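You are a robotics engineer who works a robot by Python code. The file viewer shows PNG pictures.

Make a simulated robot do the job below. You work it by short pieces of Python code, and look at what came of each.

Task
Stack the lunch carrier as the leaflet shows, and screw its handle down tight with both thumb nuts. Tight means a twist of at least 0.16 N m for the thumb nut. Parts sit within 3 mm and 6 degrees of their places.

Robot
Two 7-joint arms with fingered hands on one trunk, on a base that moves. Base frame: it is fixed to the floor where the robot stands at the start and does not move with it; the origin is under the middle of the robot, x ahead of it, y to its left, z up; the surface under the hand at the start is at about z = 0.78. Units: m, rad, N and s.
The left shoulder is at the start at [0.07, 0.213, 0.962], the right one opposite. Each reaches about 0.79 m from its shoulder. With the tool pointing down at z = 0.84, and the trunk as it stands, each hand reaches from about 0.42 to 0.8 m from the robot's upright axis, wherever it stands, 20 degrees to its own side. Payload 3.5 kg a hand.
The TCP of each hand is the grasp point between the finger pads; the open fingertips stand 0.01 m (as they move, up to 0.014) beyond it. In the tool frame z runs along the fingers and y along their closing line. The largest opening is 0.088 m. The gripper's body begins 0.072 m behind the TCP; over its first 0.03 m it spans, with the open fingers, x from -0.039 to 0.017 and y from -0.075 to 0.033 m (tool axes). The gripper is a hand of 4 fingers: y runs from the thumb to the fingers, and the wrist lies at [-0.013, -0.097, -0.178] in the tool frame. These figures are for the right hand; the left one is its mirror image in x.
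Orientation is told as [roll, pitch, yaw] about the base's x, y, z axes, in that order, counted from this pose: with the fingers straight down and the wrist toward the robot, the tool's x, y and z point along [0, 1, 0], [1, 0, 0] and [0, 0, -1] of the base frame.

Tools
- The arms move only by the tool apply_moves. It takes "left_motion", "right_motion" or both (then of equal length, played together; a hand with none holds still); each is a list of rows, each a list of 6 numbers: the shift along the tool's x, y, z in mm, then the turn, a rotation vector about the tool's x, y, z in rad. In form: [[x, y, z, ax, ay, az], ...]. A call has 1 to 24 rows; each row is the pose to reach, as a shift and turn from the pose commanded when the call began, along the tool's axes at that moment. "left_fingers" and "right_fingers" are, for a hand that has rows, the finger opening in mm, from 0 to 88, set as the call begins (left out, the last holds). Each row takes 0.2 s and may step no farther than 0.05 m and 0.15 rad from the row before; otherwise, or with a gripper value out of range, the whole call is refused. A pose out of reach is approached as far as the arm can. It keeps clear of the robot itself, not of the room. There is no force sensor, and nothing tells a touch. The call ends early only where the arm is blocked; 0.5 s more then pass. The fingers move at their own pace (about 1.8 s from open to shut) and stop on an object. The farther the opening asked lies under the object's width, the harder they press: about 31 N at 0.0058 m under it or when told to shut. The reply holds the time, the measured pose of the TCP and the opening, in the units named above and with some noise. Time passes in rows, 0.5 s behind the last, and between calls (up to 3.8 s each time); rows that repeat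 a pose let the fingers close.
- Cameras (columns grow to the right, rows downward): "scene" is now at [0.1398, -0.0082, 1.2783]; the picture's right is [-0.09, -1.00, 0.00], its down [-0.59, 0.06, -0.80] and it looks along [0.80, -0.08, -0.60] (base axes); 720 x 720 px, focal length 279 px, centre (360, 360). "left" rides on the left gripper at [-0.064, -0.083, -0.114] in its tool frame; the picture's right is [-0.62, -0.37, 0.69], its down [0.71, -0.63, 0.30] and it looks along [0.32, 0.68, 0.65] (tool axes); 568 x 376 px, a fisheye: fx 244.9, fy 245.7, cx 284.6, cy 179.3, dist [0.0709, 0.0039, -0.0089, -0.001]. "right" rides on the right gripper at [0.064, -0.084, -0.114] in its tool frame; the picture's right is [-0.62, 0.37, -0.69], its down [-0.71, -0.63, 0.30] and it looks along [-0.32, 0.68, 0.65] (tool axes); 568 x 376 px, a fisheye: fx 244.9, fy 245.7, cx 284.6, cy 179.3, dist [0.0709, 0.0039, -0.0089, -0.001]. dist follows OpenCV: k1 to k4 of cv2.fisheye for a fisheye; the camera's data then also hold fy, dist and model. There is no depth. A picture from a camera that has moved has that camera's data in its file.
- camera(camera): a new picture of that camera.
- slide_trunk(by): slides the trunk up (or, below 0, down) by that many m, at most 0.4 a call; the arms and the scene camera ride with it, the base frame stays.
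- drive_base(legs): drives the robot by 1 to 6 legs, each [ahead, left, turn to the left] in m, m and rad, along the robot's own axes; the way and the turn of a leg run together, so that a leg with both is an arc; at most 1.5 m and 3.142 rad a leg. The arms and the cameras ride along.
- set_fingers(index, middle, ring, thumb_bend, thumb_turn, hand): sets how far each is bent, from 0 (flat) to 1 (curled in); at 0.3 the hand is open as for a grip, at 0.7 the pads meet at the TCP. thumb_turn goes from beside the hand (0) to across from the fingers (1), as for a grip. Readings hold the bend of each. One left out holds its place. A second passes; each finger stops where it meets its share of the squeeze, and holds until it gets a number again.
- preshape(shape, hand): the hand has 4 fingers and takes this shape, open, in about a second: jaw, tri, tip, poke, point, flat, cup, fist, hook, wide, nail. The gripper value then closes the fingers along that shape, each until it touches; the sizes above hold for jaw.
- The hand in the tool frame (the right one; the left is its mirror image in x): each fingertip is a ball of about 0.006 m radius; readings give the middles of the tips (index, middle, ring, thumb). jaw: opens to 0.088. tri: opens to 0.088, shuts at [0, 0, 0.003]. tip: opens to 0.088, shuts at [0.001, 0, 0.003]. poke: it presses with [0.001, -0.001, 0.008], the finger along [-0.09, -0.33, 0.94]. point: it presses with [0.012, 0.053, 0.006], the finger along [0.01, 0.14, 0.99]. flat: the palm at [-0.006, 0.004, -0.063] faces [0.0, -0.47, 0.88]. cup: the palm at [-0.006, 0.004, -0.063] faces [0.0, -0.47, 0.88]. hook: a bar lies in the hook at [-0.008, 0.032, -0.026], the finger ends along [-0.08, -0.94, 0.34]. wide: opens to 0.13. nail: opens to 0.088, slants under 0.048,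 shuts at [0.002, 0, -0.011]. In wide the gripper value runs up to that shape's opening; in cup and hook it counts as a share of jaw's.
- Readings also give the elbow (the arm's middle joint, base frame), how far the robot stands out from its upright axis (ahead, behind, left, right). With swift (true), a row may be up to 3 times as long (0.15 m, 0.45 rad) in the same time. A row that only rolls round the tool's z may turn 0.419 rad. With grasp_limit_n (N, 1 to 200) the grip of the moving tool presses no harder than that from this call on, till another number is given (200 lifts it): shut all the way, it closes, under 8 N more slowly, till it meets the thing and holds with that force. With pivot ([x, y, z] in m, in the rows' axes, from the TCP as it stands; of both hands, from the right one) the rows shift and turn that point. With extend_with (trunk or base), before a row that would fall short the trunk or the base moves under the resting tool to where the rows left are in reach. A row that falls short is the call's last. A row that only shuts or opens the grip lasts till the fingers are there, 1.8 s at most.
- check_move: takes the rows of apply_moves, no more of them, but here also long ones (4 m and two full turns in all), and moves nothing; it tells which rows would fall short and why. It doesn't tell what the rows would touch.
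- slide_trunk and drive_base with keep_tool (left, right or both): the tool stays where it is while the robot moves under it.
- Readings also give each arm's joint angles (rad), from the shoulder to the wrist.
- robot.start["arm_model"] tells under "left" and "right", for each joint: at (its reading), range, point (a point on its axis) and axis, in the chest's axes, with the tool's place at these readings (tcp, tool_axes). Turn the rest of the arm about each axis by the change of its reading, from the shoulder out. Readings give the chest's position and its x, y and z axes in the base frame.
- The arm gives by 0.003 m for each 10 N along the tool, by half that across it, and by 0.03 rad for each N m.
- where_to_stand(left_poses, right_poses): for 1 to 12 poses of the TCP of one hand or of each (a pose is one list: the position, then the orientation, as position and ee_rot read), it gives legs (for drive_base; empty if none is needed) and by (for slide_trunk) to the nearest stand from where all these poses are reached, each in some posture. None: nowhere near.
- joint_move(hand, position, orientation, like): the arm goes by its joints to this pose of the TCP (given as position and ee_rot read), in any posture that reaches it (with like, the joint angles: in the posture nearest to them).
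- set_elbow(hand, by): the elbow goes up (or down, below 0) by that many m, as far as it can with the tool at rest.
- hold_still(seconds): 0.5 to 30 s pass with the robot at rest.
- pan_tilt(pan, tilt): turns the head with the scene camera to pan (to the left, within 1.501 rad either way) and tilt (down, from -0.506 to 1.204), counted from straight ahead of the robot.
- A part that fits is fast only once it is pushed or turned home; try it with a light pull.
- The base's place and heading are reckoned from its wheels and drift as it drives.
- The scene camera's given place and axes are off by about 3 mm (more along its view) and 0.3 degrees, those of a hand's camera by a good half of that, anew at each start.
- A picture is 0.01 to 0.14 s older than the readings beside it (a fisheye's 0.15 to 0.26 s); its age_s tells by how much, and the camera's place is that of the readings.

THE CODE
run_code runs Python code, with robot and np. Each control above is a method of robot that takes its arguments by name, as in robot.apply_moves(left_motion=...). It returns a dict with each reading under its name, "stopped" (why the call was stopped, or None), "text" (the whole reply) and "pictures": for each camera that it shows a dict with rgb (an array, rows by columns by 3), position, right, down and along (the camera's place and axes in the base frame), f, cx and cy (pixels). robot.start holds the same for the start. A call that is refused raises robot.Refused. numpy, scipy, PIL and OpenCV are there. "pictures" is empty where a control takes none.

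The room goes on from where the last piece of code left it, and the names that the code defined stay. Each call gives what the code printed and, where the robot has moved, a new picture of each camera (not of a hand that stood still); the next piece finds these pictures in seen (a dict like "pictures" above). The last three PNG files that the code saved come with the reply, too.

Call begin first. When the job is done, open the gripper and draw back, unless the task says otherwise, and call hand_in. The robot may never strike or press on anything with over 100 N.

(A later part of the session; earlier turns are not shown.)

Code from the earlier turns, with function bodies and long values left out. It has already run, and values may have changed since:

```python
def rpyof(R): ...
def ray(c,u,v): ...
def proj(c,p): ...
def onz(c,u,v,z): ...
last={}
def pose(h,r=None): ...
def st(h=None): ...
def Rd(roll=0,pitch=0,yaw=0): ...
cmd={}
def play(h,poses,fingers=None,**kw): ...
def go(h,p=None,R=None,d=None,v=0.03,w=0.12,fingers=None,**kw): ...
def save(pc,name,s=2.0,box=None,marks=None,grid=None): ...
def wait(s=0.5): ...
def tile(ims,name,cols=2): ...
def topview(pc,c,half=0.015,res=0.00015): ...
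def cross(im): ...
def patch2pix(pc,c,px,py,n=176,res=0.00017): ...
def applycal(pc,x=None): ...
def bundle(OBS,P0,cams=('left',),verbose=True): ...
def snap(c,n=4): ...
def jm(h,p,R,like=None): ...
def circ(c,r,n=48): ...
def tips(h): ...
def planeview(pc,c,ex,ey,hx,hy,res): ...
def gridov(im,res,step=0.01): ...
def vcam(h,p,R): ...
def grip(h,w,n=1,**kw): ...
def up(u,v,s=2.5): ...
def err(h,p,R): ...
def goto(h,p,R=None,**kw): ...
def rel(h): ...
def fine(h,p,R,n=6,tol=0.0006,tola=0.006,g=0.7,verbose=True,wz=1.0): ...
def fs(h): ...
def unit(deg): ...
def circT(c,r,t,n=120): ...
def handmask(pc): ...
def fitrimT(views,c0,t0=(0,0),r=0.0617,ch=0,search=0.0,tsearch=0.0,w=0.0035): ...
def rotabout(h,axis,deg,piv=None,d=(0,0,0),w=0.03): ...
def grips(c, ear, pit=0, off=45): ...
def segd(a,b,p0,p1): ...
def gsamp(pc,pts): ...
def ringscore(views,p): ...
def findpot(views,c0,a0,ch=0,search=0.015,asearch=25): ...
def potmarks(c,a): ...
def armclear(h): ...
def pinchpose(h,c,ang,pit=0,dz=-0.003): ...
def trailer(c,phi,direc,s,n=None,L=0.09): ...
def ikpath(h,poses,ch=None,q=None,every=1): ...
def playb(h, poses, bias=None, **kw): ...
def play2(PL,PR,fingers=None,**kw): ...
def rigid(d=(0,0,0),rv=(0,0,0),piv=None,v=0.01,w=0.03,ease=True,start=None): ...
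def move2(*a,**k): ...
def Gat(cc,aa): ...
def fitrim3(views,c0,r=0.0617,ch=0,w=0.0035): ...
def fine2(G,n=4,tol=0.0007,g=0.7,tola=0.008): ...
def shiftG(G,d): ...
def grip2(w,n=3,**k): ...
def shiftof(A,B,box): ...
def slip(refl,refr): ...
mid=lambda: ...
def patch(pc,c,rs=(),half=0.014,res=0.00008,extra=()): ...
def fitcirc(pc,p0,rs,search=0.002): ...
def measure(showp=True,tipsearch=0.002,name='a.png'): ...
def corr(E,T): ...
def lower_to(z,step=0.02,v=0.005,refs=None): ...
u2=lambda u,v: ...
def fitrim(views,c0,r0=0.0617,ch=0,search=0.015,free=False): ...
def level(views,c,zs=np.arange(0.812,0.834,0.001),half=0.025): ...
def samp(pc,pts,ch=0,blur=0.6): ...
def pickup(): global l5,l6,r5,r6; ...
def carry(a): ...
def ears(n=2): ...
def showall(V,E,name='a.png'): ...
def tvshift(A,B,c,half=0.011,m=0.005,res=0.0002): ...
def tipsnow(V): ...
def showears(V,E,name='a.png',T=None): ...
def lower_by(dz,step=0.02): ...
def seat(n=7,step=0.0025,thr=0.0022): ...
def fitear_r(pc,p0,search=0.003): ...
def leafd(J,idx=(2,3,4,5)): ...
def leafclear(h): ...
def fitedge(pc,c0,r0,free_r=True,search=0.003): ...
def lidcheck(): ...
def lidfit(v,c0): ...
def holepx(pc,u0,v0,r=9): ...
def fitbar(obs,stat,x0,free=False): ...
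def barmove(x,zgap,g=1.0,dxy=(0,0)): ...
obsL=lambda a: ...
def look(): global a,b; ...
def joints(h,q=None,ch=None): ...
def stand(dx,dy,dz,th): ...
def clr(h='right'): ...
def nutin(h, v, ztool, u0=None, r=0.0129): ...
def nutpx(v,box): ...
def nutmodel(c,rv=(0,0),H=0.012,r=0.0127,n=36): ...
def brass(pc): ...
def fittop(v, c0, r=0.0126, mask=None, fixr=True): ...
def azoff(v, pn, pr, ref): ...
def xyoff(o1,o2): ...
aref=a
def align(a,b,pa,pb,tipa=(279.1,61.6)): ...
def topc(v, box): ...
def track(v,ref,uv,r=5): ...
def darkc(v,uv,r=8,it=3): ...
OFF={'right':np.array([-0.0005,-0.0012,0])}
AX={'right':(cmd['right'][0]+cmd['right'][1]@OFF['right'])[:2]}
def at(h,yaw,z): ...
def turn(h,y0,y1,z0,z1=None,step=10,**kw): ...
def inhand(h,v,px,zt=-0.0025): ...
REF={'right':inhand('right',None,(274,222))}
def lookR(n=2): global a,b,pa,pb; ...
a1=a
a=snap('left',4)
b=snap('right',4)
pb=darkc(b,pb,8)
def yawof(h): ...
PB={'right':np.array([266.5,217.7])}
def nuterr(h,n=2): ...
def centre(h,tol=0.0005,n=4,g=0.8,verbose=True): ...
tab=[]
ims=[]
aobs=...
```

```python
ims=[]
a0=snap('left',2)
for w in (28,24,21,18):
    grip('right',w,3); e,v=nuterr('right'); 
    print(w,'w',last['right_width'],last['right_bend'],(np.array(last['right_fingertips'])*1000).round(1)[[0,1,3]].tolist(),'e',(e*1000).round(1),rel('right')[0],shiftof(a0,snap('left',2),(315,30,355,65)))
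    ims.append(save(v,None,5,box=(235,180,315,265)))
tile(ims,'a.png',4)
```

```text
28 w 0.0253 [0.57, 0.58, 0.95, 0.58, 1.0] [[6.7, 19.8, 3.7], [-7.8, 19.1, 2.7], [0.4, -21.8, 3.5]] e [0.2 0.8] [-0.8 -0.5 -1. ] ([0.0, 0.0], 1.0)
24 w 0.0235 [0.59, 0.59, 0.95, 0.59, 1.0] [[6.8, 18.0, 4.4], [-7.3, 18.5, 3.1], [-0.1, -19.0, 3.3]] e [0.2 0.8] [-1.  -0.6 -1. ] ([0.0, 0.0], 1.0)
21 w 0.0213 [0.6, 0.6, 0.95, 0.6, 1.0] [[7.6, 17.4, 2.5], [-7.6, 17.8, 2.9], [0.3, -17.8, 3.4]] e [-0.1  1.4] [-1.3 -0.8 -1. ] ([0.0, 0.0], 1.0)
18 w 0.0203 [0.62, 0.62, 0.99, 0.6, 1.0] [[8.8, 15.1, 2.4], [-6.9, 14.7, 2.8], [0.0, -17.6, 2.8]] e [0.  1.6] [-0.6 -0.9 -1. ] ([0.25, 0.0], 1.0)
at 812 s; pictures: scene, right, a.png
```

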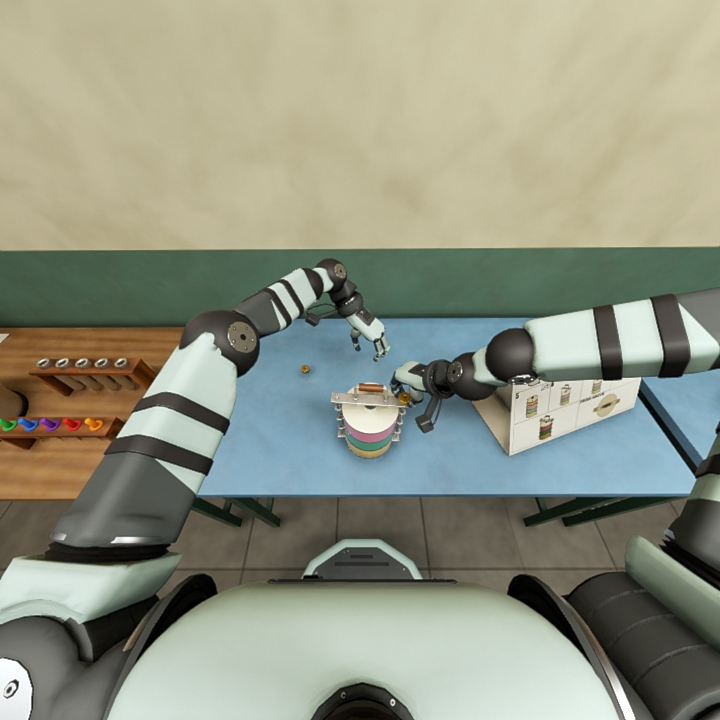

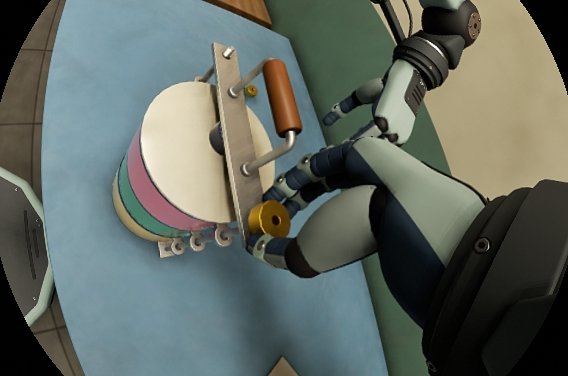

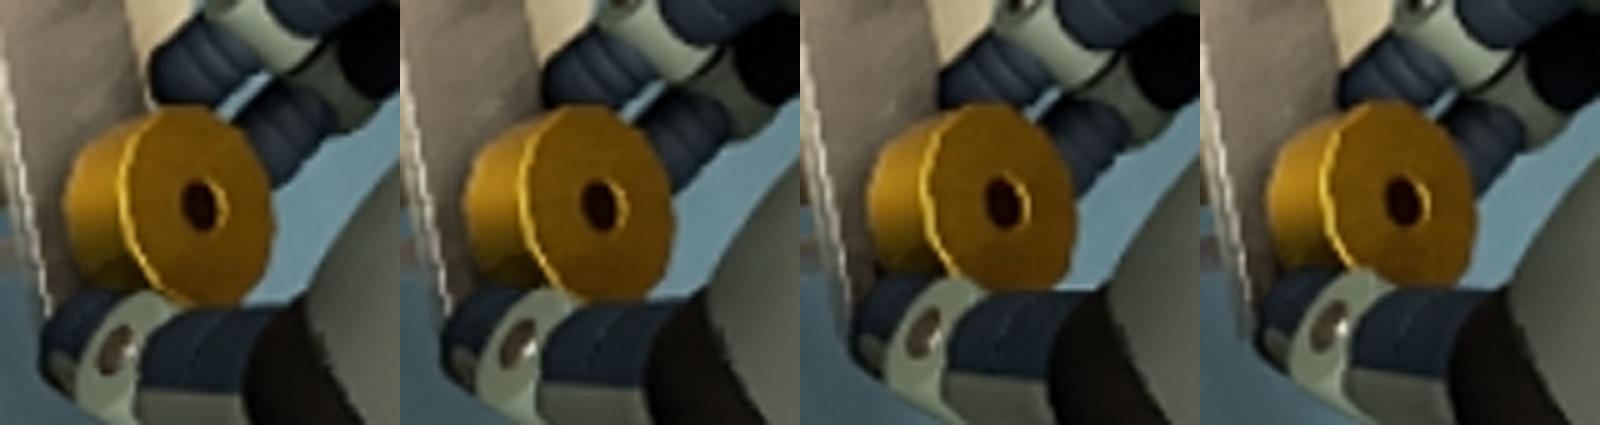

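```python
OFF['right']=np.zeros(3); AX['right']=cmd['right'][0][:2].copy(); print(AX)
ims=[]
for y0,y1 in ((38,18),(18,-2),(-2,-24),(-24,-47)):
    turn('right',y0,y1,0.9860,step=7); e,v=nuterr('right'); a=snap('left',2)
    print(y1,'w',last['right_width'],last['right_bend'],(np.array(last['right_fingertips'])*1000).round(1)[[0,1,3]].tolist(),'e',(e*1000).round(1),rel('right'),shiftof(a0,a,(315,30,355,65)))
    ims.append(save(v,None,5,box=(235,180,315,265)))
    if np.linalg.norm(e)>0.004: break
tile(ims,'a.png',4); save(a,'b.png',6,box=(220,0,370,100),grid=10)
```

```text
{'right': array([ 0.4989, -0.0413])}
18 w 0.0203 [0.62, 0.62, 1.0, 0.61, 1.0] [[8.8, 15.1, 2.4], [-6.9, 14.7, 2.8], [-1.0, -17.2, 2.4]] e [-0.3  1.8] (array([-1. , -0.7, -0.2]), array([ 0.16, -0.31, -0.18])) ([0.0, 0.5], 0.99)
-2 w 0.0203 [0.62, 0.62, 1.0, 0.61, 1.0] [[8.8, 15.1, 2.4], [-6.9, 14.7, 2.8], [-0.2, -16.3, 2.6]] e [-0.9  2.1] (array([-2.6,  0.8, -1.3]), array([-0.07, -0.28, -0.23])) ([-0.25, 0.5], 0.97)
-24 w 0.0203 [0.62, 0.62, 1.0, 0.61, 1.0] [[8.8, 15.1, 2.4], [-7.8, 14.7, 3.5], [0.2, -16.0, 3.1]] e [-1.   2.4] (array([-3. ,  0.9, -1.3]), array([ 0.01, -0.13,  0.05])) ([0.0, 0.25], 0.85)
-47 w 0.0203 [0.62, 0.62, 1.0, 0.61, 1.0] [[8.8, 15.1, 2.4], [-7.8, 14.7, 3.5], [0.2, -16.0, 3.1]] e [-0.9  2.4] (array([-2.1,  0.9, -0.8]), array([-0.08,  0.16,  0.25])) ([0.0, 0.75], 0.55)
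at 816 s; pictures: scene, right, a.png, b.png
```

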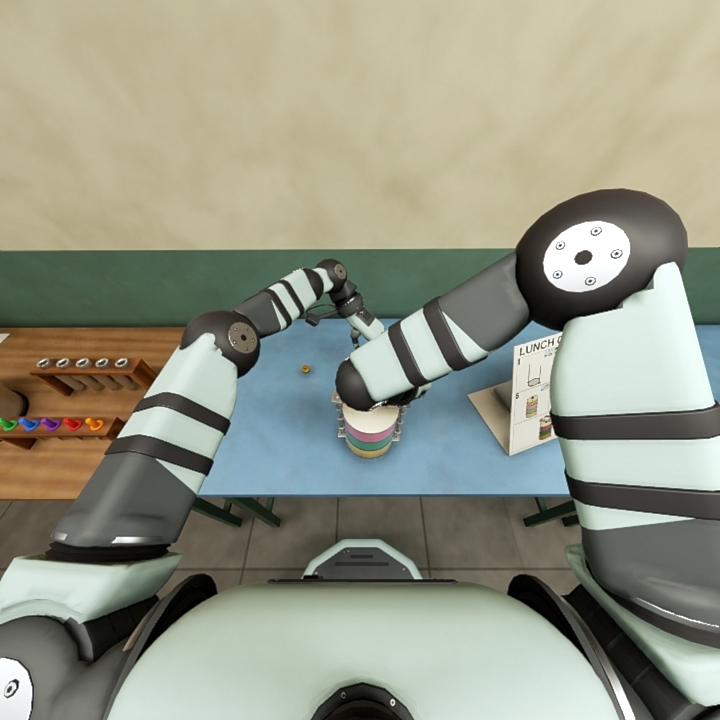

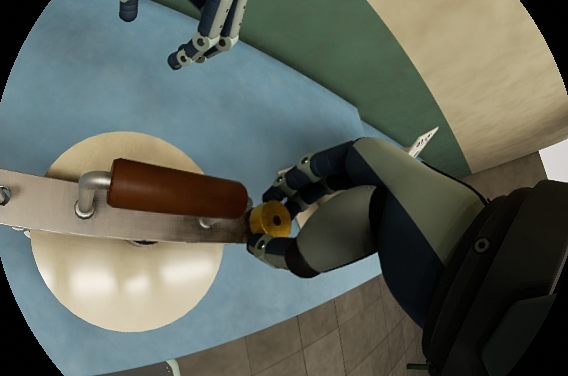

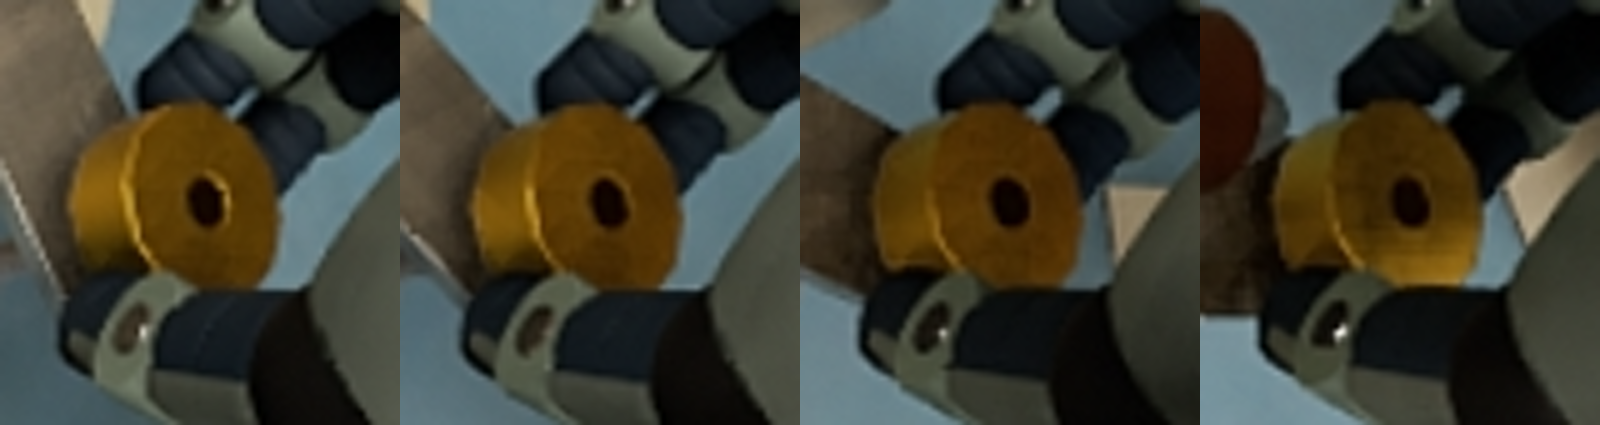

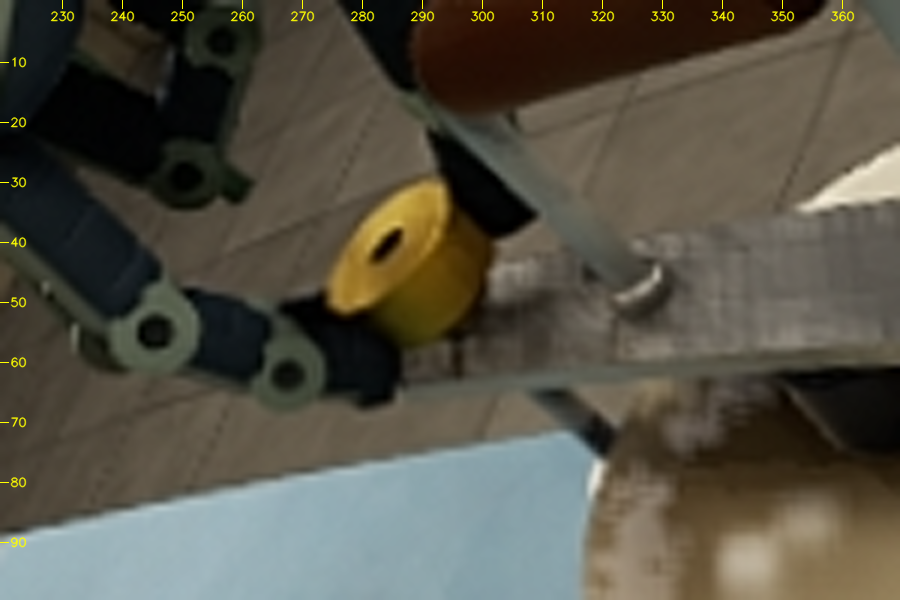

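```python
REF['right']=inhand('right',None,(274,222))+[-0.0002,0.0010]
OTHER={'right':'left','left':'right'}
OBS={}; LOG={'right':[],'left':[]}; Z={'right':0.9868}; TOT={'right':85,'left':0}
def observe(h,n=3):
    o=OBS[h]; v=snap(OTHER[h],n); o['px']=darkc(v,o['px'],4)
    s,q=shiftof(o['ref'],v,o['box']); f=onz(v,*(np.array(o['foot'])+s),0.969)
    ax=f+o['d']; d=ray(v,*o['px']); c=np.array(v['position'])
    t=((ax-c)[:2]@d[:2])/(d[:2]@d[:2]); P=c+t*d
    o['v']=v
    return P[2],np.cross(d[:2]/np.linalg.norm(d[:2]),(P-ax)[:2]),s,q
grip('right',32,3)
v=snap('left',4)
pxn=darkc(v,(284,40),4); ft=(325.8,46.8)
OBS['right']=dict(ref=v,px=pxn,box=(316,38,336,56),foot=ft,d=np.array([-0.0017,-0.0404,0]))
print(pxn,observe('right'))
def stroke(h,y0,y1,wc=18,wo=32,push=0.0006,dz=0.0,verbose=True):
    turn(h,yawof(h),y0,Z[h],step=20)
    t,v=centre(h,tol=0.0007,n=3,verbose=False); AX[h]=t.copy(); 
    play(h,[at(h,y0,Z[h])]*2,fingers=wc)
    w0=last[h+'_width']; e0,v0=nuterr(h,1)
    turn(h,y0,y1,Z[h]-push,Z[h]-push-dz,step=11)
    e1,v1=nuterr(h,1); r=rel(h); w1=last[h+'_width']; bend=last[h+'_bend']
    Z[h]-=dz; TOT[h]+=y0-y1
    play(h,[at(h,y1,Z[h])]*2,fingers=wo)
    z,lat,s,q=observe(h)
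    LOG[h].append((TOT[h],z))
    print('tot',TOT[h],'ax',(AX[h]*1000).round(1),'w',w0,w1,bend[:4],'e',(e0*1000).round(1),(e1*1000).round(1),'rel',r[0],r[1][2],'| z %.4f lat %.1f'%(z,lat*1000),s,q)
    return v0,v1,e1
ims=[]
for i in range(4):
    v0,v1,e1=stroke('right',38,-47)
    ims+=[save(v0,None,4,box=(235,180,315,265)),save(v1,None,4,box=(235,180,315,265))]
    if np.linalg.norm(e1)>0.004: break
tile(ims,'a.png',4); save(OBS['right']['v'],'b.png',6,box=(220,0,370,100),grid=10)
```

```text
[284.02  40.09] (np.float64(0.9874708886713373), array(-0.0016), [0.0, 0.0], 1.0)
tot 170 ax [499.6 -41.2] w 0.0213 0.0207 [0.61, 0.63, 1.0, 0.6] e [0.6 1.4] [-0.1  1.5] rel [-1.3 -0.4 -1.3] 0.02 | z 0.9867 lat -0.8 [-0.5, 0.75] 0.79
tot 255 ax [499.2 -41.8] w 0.0245 0.0202 [0.62, 0.62, 1.0, 0.6] e [-0.5  1.2] [-0.2  1.3] rel [1.1 0.5 0.1] -0.1 | z 0.9865 lat -0.8 [-0.5, 0.75] 0.88
tot 340 ax [500.4 -40.3] w 0.0209 0.0205 [0.61, 0.61, 1.0, 0.6] e [-0.6  0.2] [-1.1  0.6] rel [ 0.3 -0.2 -1.4] -0.33 | z 0.9862 lat -1.1 [-0.5, 0.75] 0.88
tot 425 ax [501.2 -42.4] w 0.0232 0.0197 [0.61, 0.63, 1.0, 0.6] e [2.  0.3] [1.5 0.3] rel [-2.4  0.5 -1.4] 0.25 | z 0.9858 lat -0.7 [-0.75, 1.25] 0.88
at 855 s; pictures: scene, right, a.png, b.png
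```

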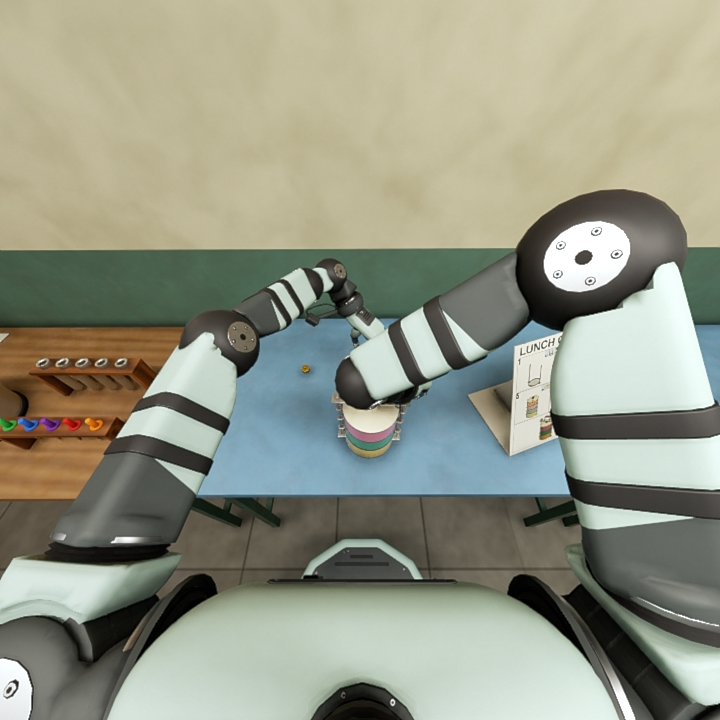

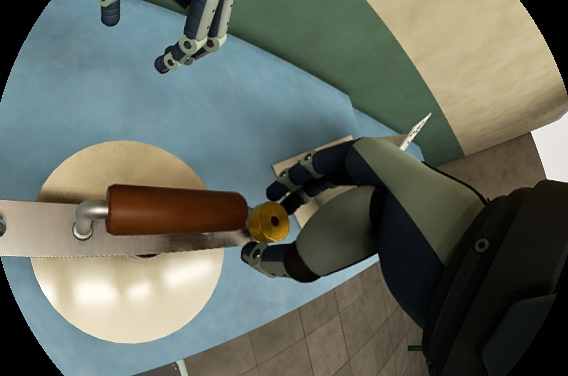

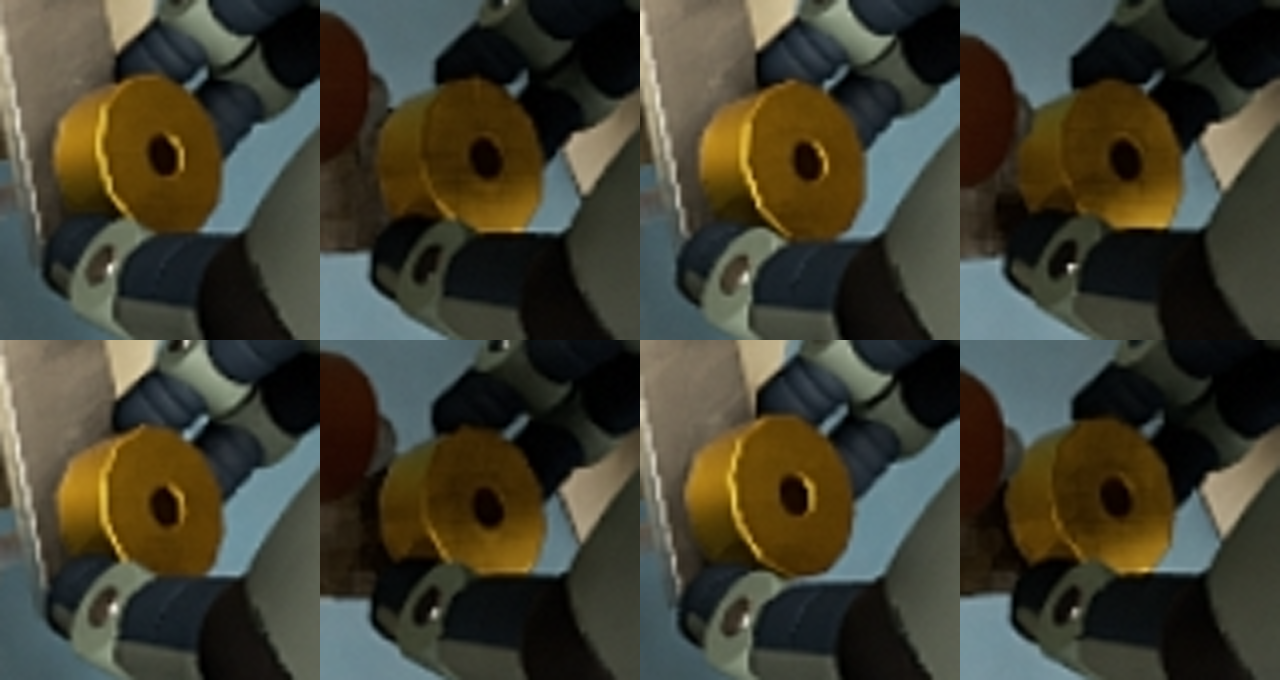

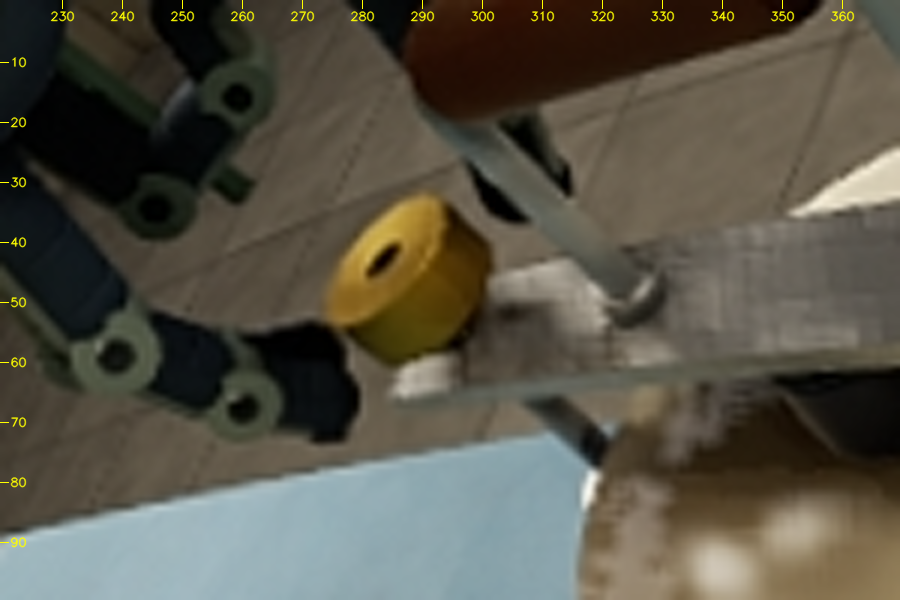

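```python
def stroke(h,y0,y1,wc=18,wo=32,push=0.0004,dz=0.0,step=11,obs=True):
    turn(h,yawof(h),y0,Z[h],step=20)
    t,v=centre(h,tol=0.0007,n=3,verbose=False); AX[h]=t.copy(); 
    play(h,[at(h,y0,Z[h])]); grip(h,wc,3)
    w0=last[h+'_width']; e0,v0=nuterr(h,1); r0=rel(h)
    turn(h,y0,y1,Z[h]-push,Z[h]-push-dz,step=step)
    e1,v1=nuterr(h,1); r=rel(h); w1=last[h+'_width']; bend=last[h+'_bend']; thx=last[h+'_fingertips'][3][0]
    Z[h]-=dz; TOT[h]+=y0-y1
    grip(h,wo,2); play(h,[at(h,y1,Z[h])])
    z,lat,s,q=observe(h) if obs else (0,0,0,0)
    LOG[h].append((TOT[h],z))
    print('tot',TOT[h],'Z %.4f'%Z[h],'ax',(AX[h]*1000).round(1),'w',w0,w1,bend[:4],'thx',thx,'e',(e0*1000).round(1),(e1*1000).round(1),'rel',r[0],r[1][2],'| z %.4f lat %.1f'%(z,lat*1000),s,q)
    return v0,v1,e1
Z['right']=0.9858
ims=[]
for i in range(8):
    v0,v1,e1=stroke('right',38,-47,dz=0.00025)
    ims+=[save(v1,None,4,box=(235,180,315,265))]
    if np.linalg.norm(e1)>0.004: break
tile(ims,'a.png',4); save(OBS['right']['v'],'b.png',6,box=(220,0,370,100),grid=10)
```

```text
tot 510 Z 0.9856 ax [501.4 -39.8] w 0.0219 0.0208 [0.62, 0.61, 1.0, 0.61] thx -0.0006 e [-1.2  0.5] [-1.7  1.8] rel [-0.3  0.1 -0.4] 0.07 | z 0.9856 lat -0.7 [-0.75, 1.25] 0.87
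tot 595 Z 0.9853 ax [501.4 -39.5] w 0.0211 0.0209 [0.63, 0.62, 1.0, 0.6] thx -0.0004 e [-1.5  0. ] [-3.   1.4] rel [-0.   0.7 -1.1] -0.1 | z 0.9855 lat -1.0 [-0.75, 1.5] 0.7
tot 680 Z 0.9851 ax [501.7 -39.1] w 0.0216 0.0211 [0.62, 0.61, 1.0, 0.6] thx -0.0002 e [-3.   0.5] [-2.8  1.7] rel [ 0.4 -0.1  0.1] -0.21 | z 0.9851 lat -0.8 [-0.75, 1.25] 0.87
tot 765 Z 0.9848 ax [501.8 -38.8] w 0.0217 0.0204 [0.62, 0.61, 1.0, 0.6] thx -0.0002 e [-2.1 -0.1] [-3.   1.6] rel [-1.2 -0.  -0.2] -0.1 | z 0.9848 lat -0.8 [-0.75, 1.25] 0.83
tot 850 Z 0.9846 ax [502.1 -42.8] w 0.0209 0.0201 [0.62, 0.64, 1.0, 0.6] thx -0.0021 e [1.3 0.5] [-0.4  0.6] rel [-0.9  1.1 -1. ] -0.27 | z 0.9847 lat -0.5 [-0.75, 1.25] 0.86
tot 935 Z 0.9843 ax [501.3 -42.8] w 0.0179 0.0191 [0.61, 0.62, 1.0, 0.6] thx -0.0004 e [1.2 0.7] [0.4 0.3] rel [-1.   0.1 -0.7] -0.44 | z 0.9845 lat -0.5 [-0.75, 1.25] 0.84
tot 1020 Z 0.9841 ax [502.8 -42.1] w 0.0204 0.0205 [0.61, 0.62, 1.0, 0.61] thx -0.0008 e [0.2 1.1] [-0.6  1.5] rel [-0.6  0.9 -0.8] 0.07 | z 0.9840 lat -0.2 [-1.75, 2.5] 0.81
tot 1105 Z 0.9838 ax [504.7 -42.2] w 0.0231 0.0214 [0.61, 0.63, 1.0, 0.6] thx -0.0014 e [0.9 1. ] [0.4 0.8] rel [-0.2 -0.4 -0.8] -0.04 | z 0.9837 lat 0.6 [-2.5, 4.5] 0.79
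at 933 s; pictures: scene, right, a.png, b.png
```

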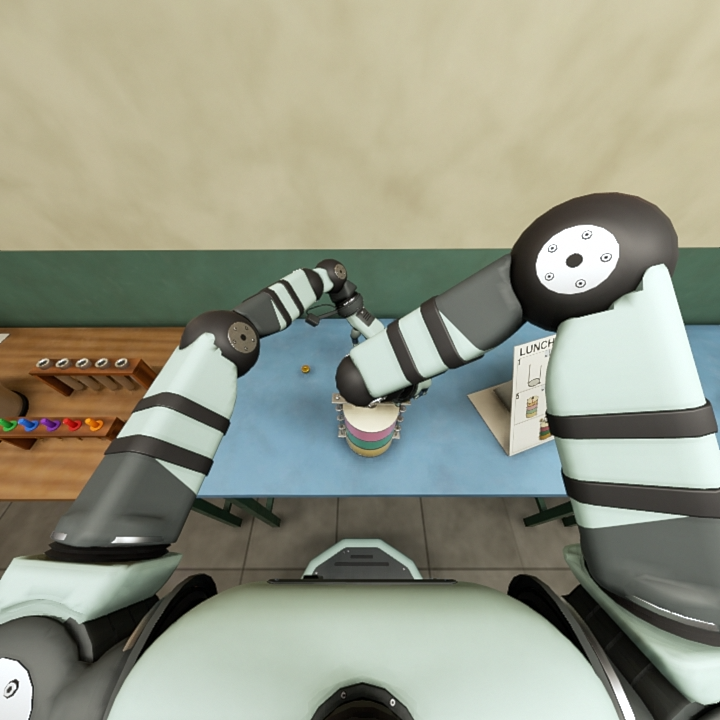

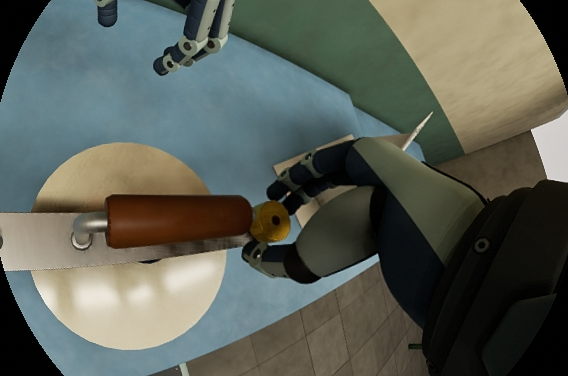

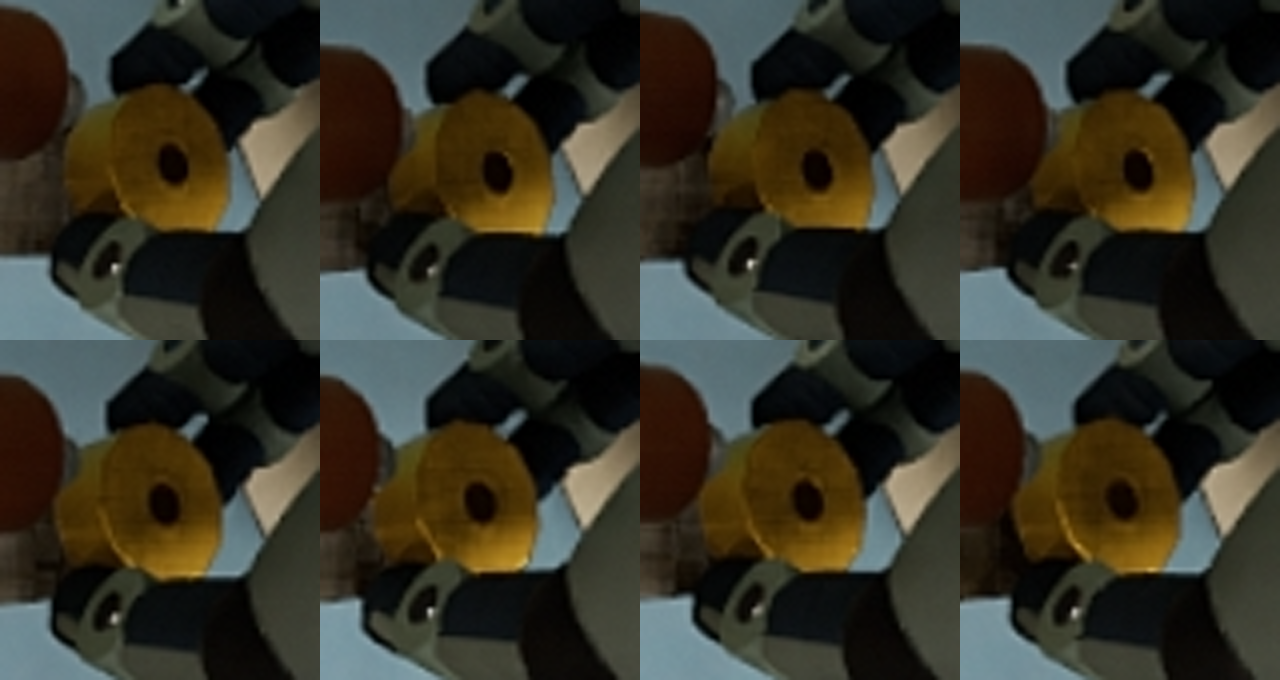

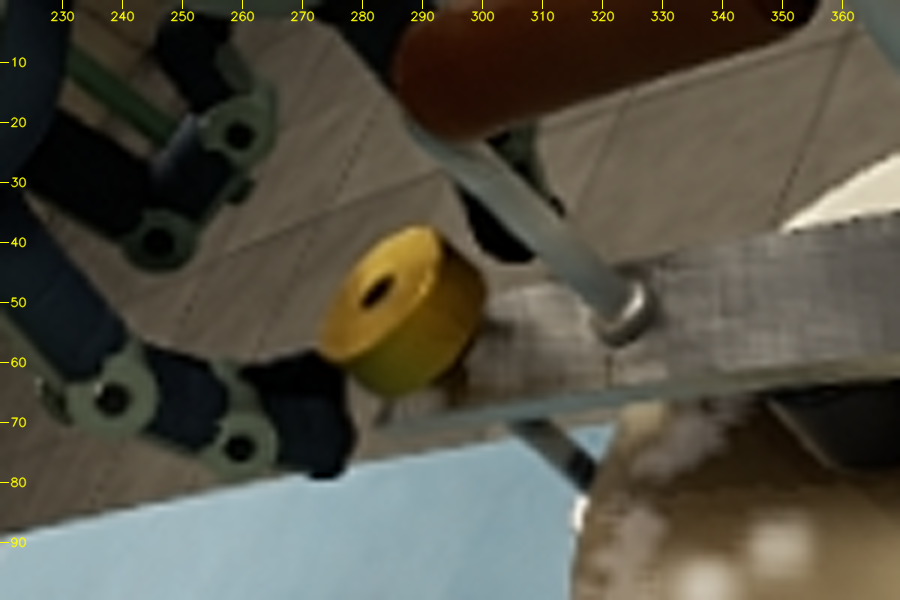

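```python
turn('right',yawof('right'),0,Z['right'],step=15); grip('right',40,2)
go('right',d=(0,0,0.06),v=0.015)
go('right',(0.52,-0.13,1.07),Rd(0,0,30))
go('left',(0.66,0.12,1.0),Rd(0,0,-100))
go('left',(0.71,0.22,0.95),Rd(0,0,-45))
go('left',(0.722,0.221,0.86),Rd(0,0,-35),fingers=42,v=0.02); wait(0.5)
st('left'); clr('left')
v1=snap('left',4); save(v1,'a.png',5,box=(260,170,420,300),grid=10)
```

```text
left [0.7231 0.2196 0.8603] rpy deg [  0.06  -0.17 -34.89] w 0.0411 q [1.712, 0.335, 0.545, 1.065, 0.058, -0.258, -1.016]
t 944.7 stopped None chest [0.0717 0.0469 1.2047]
tcp [0.723 0.22  0.86 ] elbow [0.422 0.344 1.22 ] leaf 0.553 handle 0.263 chest z 1.205
at 945 s; pictures: scene, right, left, a.png
```

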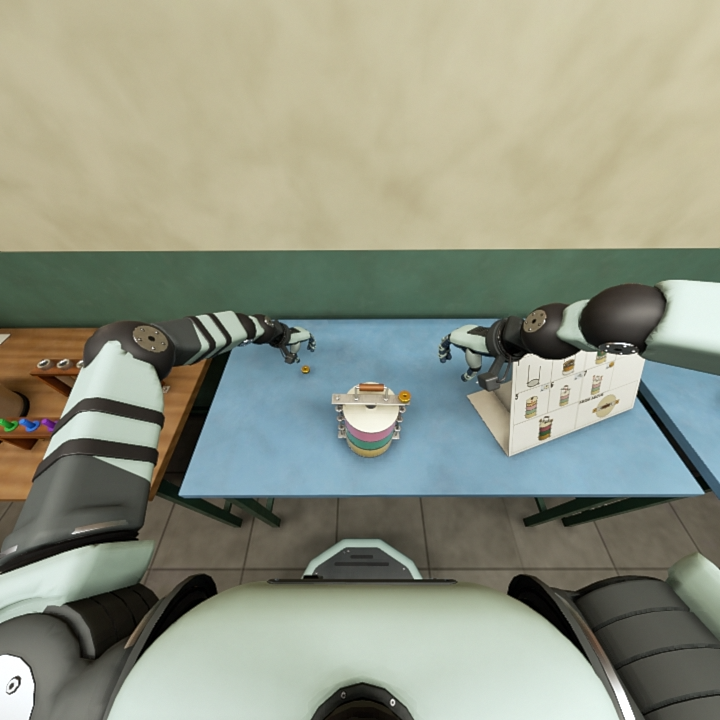

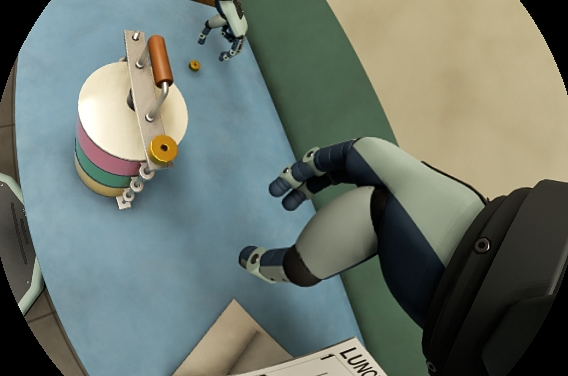

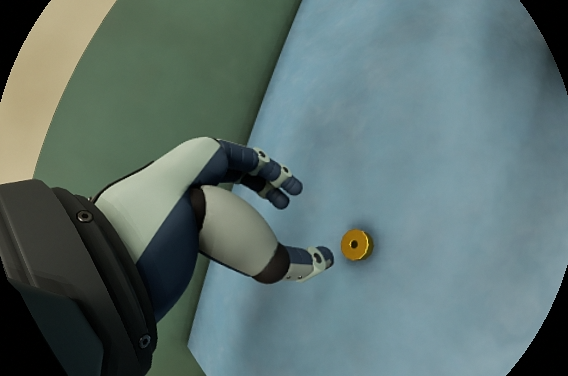

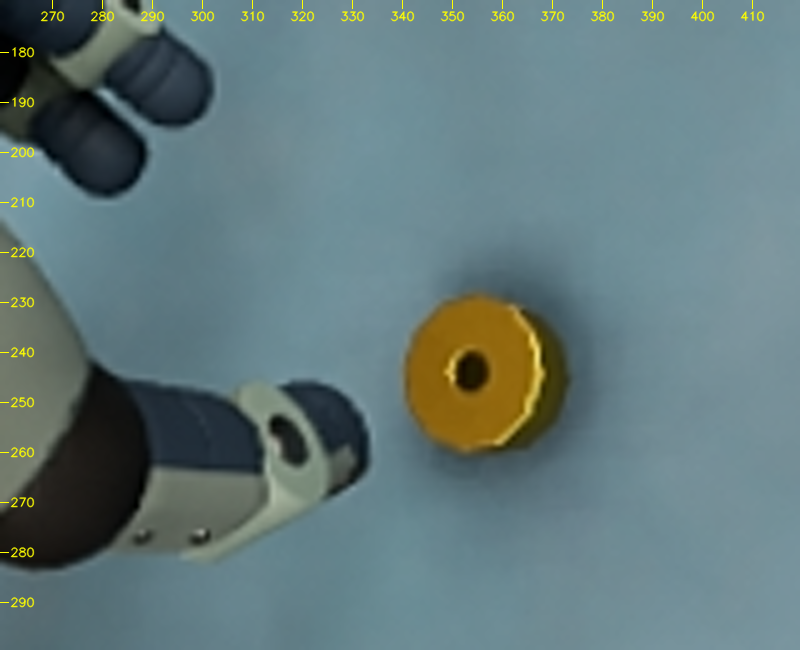

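```python
px=darkc(v1,(353.5,243.8),6); NA=onz(v1,*px,0.794); print(px,NA)
off=pose('left')[0]-cmd['left'][0]; off[2]=0
go('left',np.r_[NA[:2]-off[:2],0.807],v=0.012); wait(0.5); clr('left')
v=snap('left',3); px=darkc(v,proj(v,NA).ravel(),8); N2=onz(v,*px,0.794); p,R=pose('left'); t=R.T@(N2-p); print(px,N2,(t*1000).round(1))
go('left',d=np.r_[(R@(t-[0,-0.001,0]))[:2],-0.0105],v=0.005)
px=np.array([300,222.])
for i in range(6):
    v=snap('left',2); px=darkc(v,px,8); print(cmd['left'][0].round(4),pose('left')[0].round(4),rel('left')[0],px)
    if pose('left')[0][2]<0.792 and rel('left')[0][2]>2.8: break
    go('left',d=(0,0,-0.002))
save(v,'a.png',8,box=(240,170,360,290),grid=10)
```

```text
[353.84 244.  ] [0.7176 0.2263 0.794 ]
tcp [0.718 0.227 0.805] elbow [0.423 0.338 1.176] leaf 0.567 handle 0.261 chest z 1.205
[310.79 222.14] [0.7176 0.2268 0.794 ] [ 0.1 -0.4 11.3]
[0.7171 0.2274 0.7965] [0.7184 0.2269 0.7934] [ 1.3 -0.5 -3.1] [302.81 220.81]
[0.7171 0.2274 0.7945] [0.7184 0.2257 0.793 ] [ 1.4 -1.7 -1.5] [299.55 219.14]
[0.7171 0.2274 0.7925] [0.7159 0.2283 0.7903] [-1.1  0.8 -2.2] [298.48 219.49]
[0.7171 0.2274 0.7905] [0.7181 0.2264 0.7898] [ 1.  -1.1 -0.7] [295.11 217.57]
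[0.7171 0.2274 0.7885] [0.7181 0.2263 0.7897] [ 1.1 -1.2  1.2] [295.42 218.09]
[0.7171 0.2274 0.7865] [0.7188 0.2261 0.7896] [ 1.7 -1.3  3.1] [295.56 218.39]
at 950 s; pictures: scene, left, a.png
```

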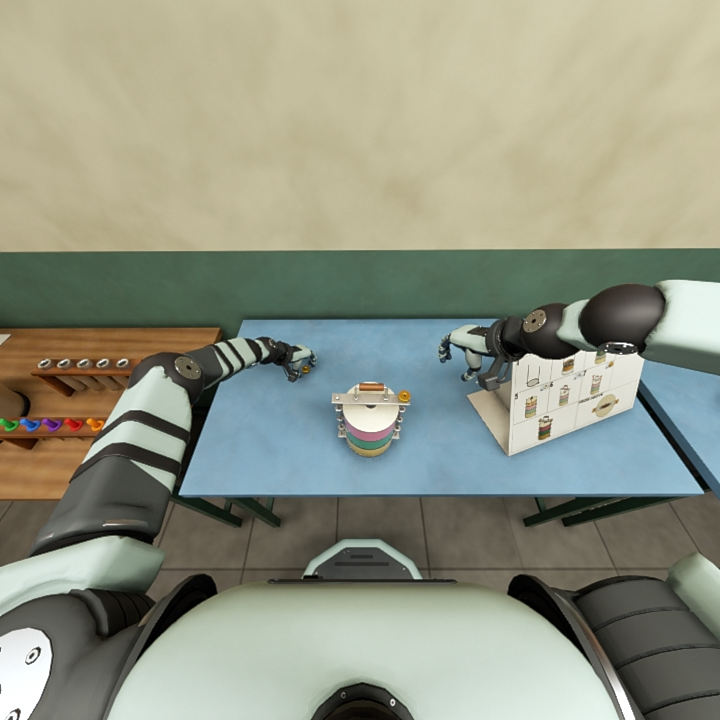

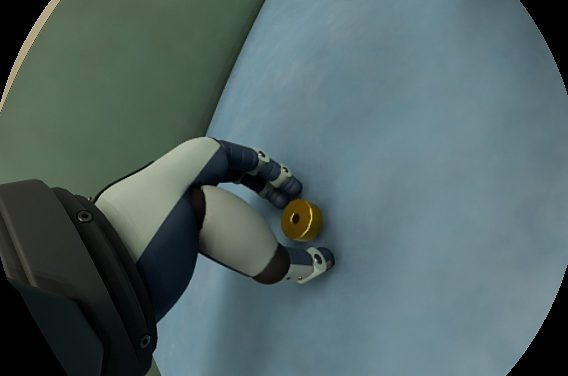

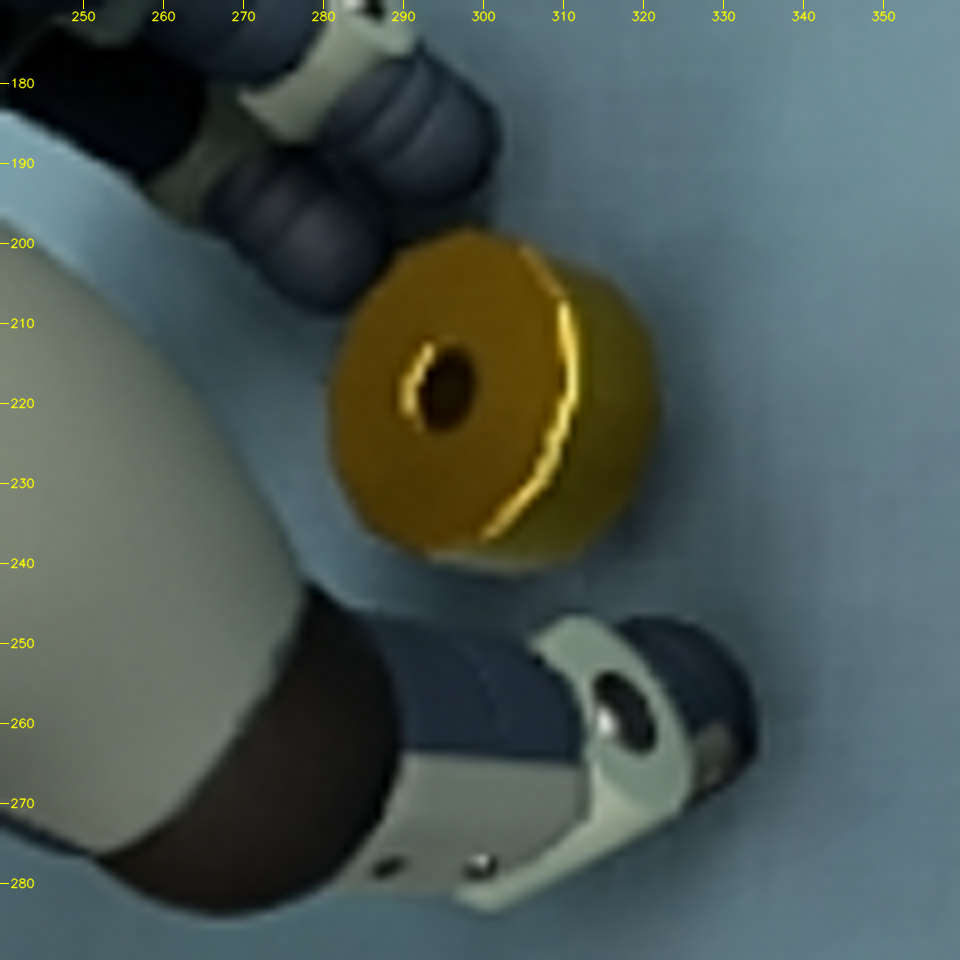

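```python
go('left',d=(0,0,0.7932-cmd['left'][0][2]),v=0.004); wait(0.5)
v0=snap('left',3); px=darkc(v0,px,8); print(pose('left')[0],px)
grip('left',26,2,grasp_limit_n=12); grip('left',17,4); fs('left')
v1=snap('left',3); px=darkc(v1,px,8); print(px)
go('left',d=(0,0,0.024),v=0.008); fs('left')
v2=snap('left',3); px=darkc(v2,px,8); print(px)
tile([save(v,None,5,box=(255,175,345,275),grid=10) for v in (v0,v1,v2)],'a.png',3)
```

```text
[0.7175 0.2264 0.7926] [296.46 219.68]
w 0.0197 [0.6, 0.61, 1.0, 0.62, 1.0] [[-7.9, 16.2, 3.2], [7.1, 16.2, 2.6], [21.3, -6.1, -52.5], [0.1, -15.3, 1.7]] z [0.7175 0.2264 0.7923] (array([ 0.5, -1.1, -0.9]), array([ 0.05, -0.03, -0.07]))
[295.98 217.76]
w 0.0197 [0.6, 0.61, 1.0, 0.62, 1.0] [[-7.9, 16.2, 3.2], [7.1, 16.2, 2.6], [20.8, -4.1, -55.7], [0.1, -15.3, 1.7]] z [0.7162 0.2264 0.8155] (array([-0.9, -1. , -1.7]), array([ 0.08,  0.01, -0.07]))
[296.07 217.42]
at 956 s; pictures: scene, left, a.png
```

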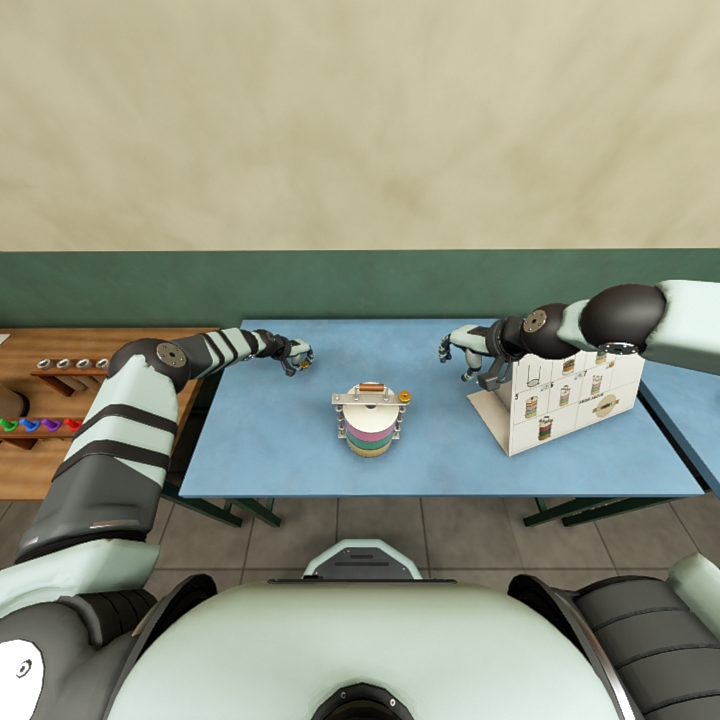

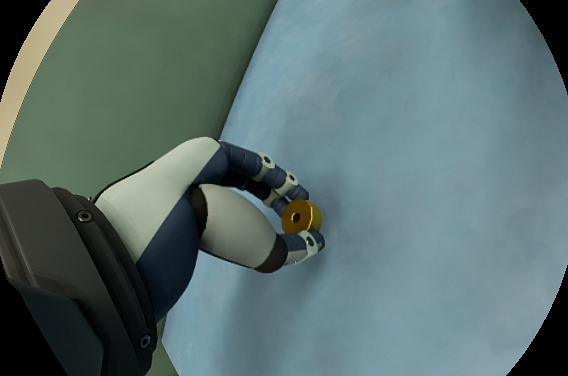

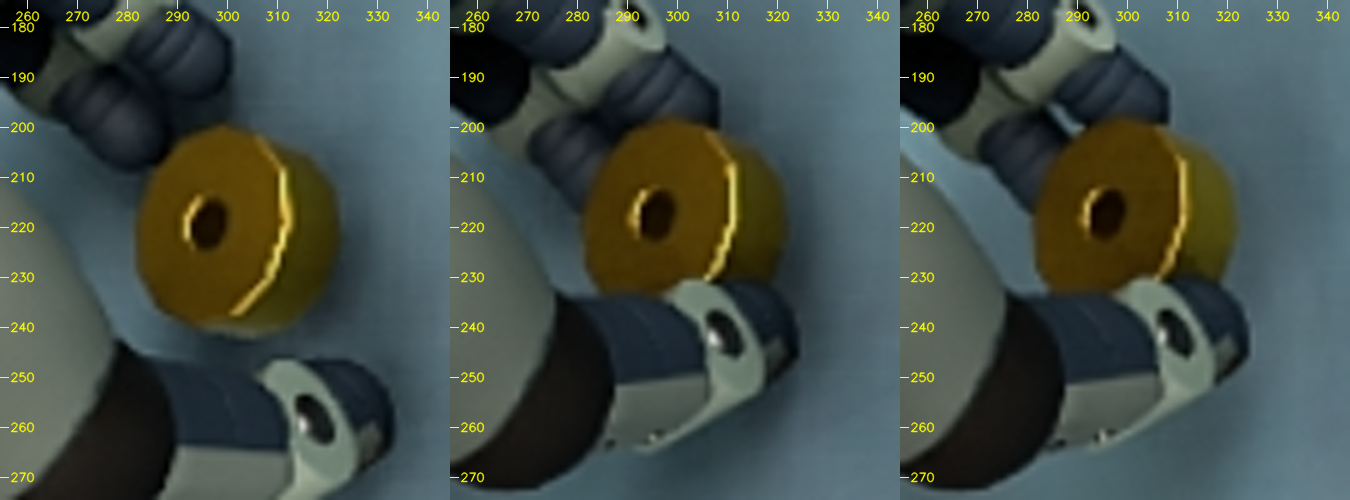

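```python
go('left',(0.69,0.23,0.95),Rd(0,0,-25),v=0.025)
go('left',(0.58,0.20,1.06),Rd(0,0,0),v=0.025)
go('right',(0.61,-0.10,1.08),Rd(0,0,75)); clr()
go('right',(0.64,-0.04,1.0),Rd(0,0,112)); clr()
go('right',(0.64,0.015,0.97),Rd(0,0,118),v=0.02); clr()
go('left',(0.511,0.12,1.07),v=0.02)
go('left',(0.509,0.104,1.035),v=0.015); wait(0.5)
st(); fs('left')
a=snap('right',6); b=snap('left',6)
save(a,'a.png',6,box=(190,0,370,150),grid=10); save(b,'b.png',6,box=(240,130,400,290),grid=10)
```

```text
tcp [ 0.611 -0.1    1.079] elbow [ 0.347 -0.311  1.358] leaf 0.199 handle 0.26 chest z 1.201
tcp [ 0.638 -0.042  1.   ] elbow [ 0.422 -0.211  1.283] leaf 0.209 handle 0.213 chest z 1.201
tcp [0.638 0.013 0.97 ] elbow [ 0.434 -0.165  1.248] leaf 0.22 handle 0.188 chest z 1.201
left [0.5095 0.104  1.0321] rpy deg [ 0.11 -0.06 -0.17] w 0.0205 q [2.487, 0.117, 0.883, 2.224, 0.883, 0.154, 0.38]
right [0.6395 0.0144 0.9681] rpy deg [  0.    -0.11 118.03] w 0.0403 q [1.808, 0.061, 0.621, 0.806, 0.017, -1.274, -1.892]
t 967.8 stopped None chest [0.0722 0.0474 1.2011]
w 0.0205 [0.61, 0.61, 1.0, 0.61, 1.0] [[-7.7, 15.5, 2.5], [6.8, 16.3, 3.1], [20.8, -4.1, -55.7], [0.2, -15.7, 1.9]] z [0.5095 0.104  1.0321] (array([ 0.5, -0. , -2.9]), array([ 0.11, -0.06, -0.17]))
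at 968 s; pictures: scene, right, left, a.png, b.png
```

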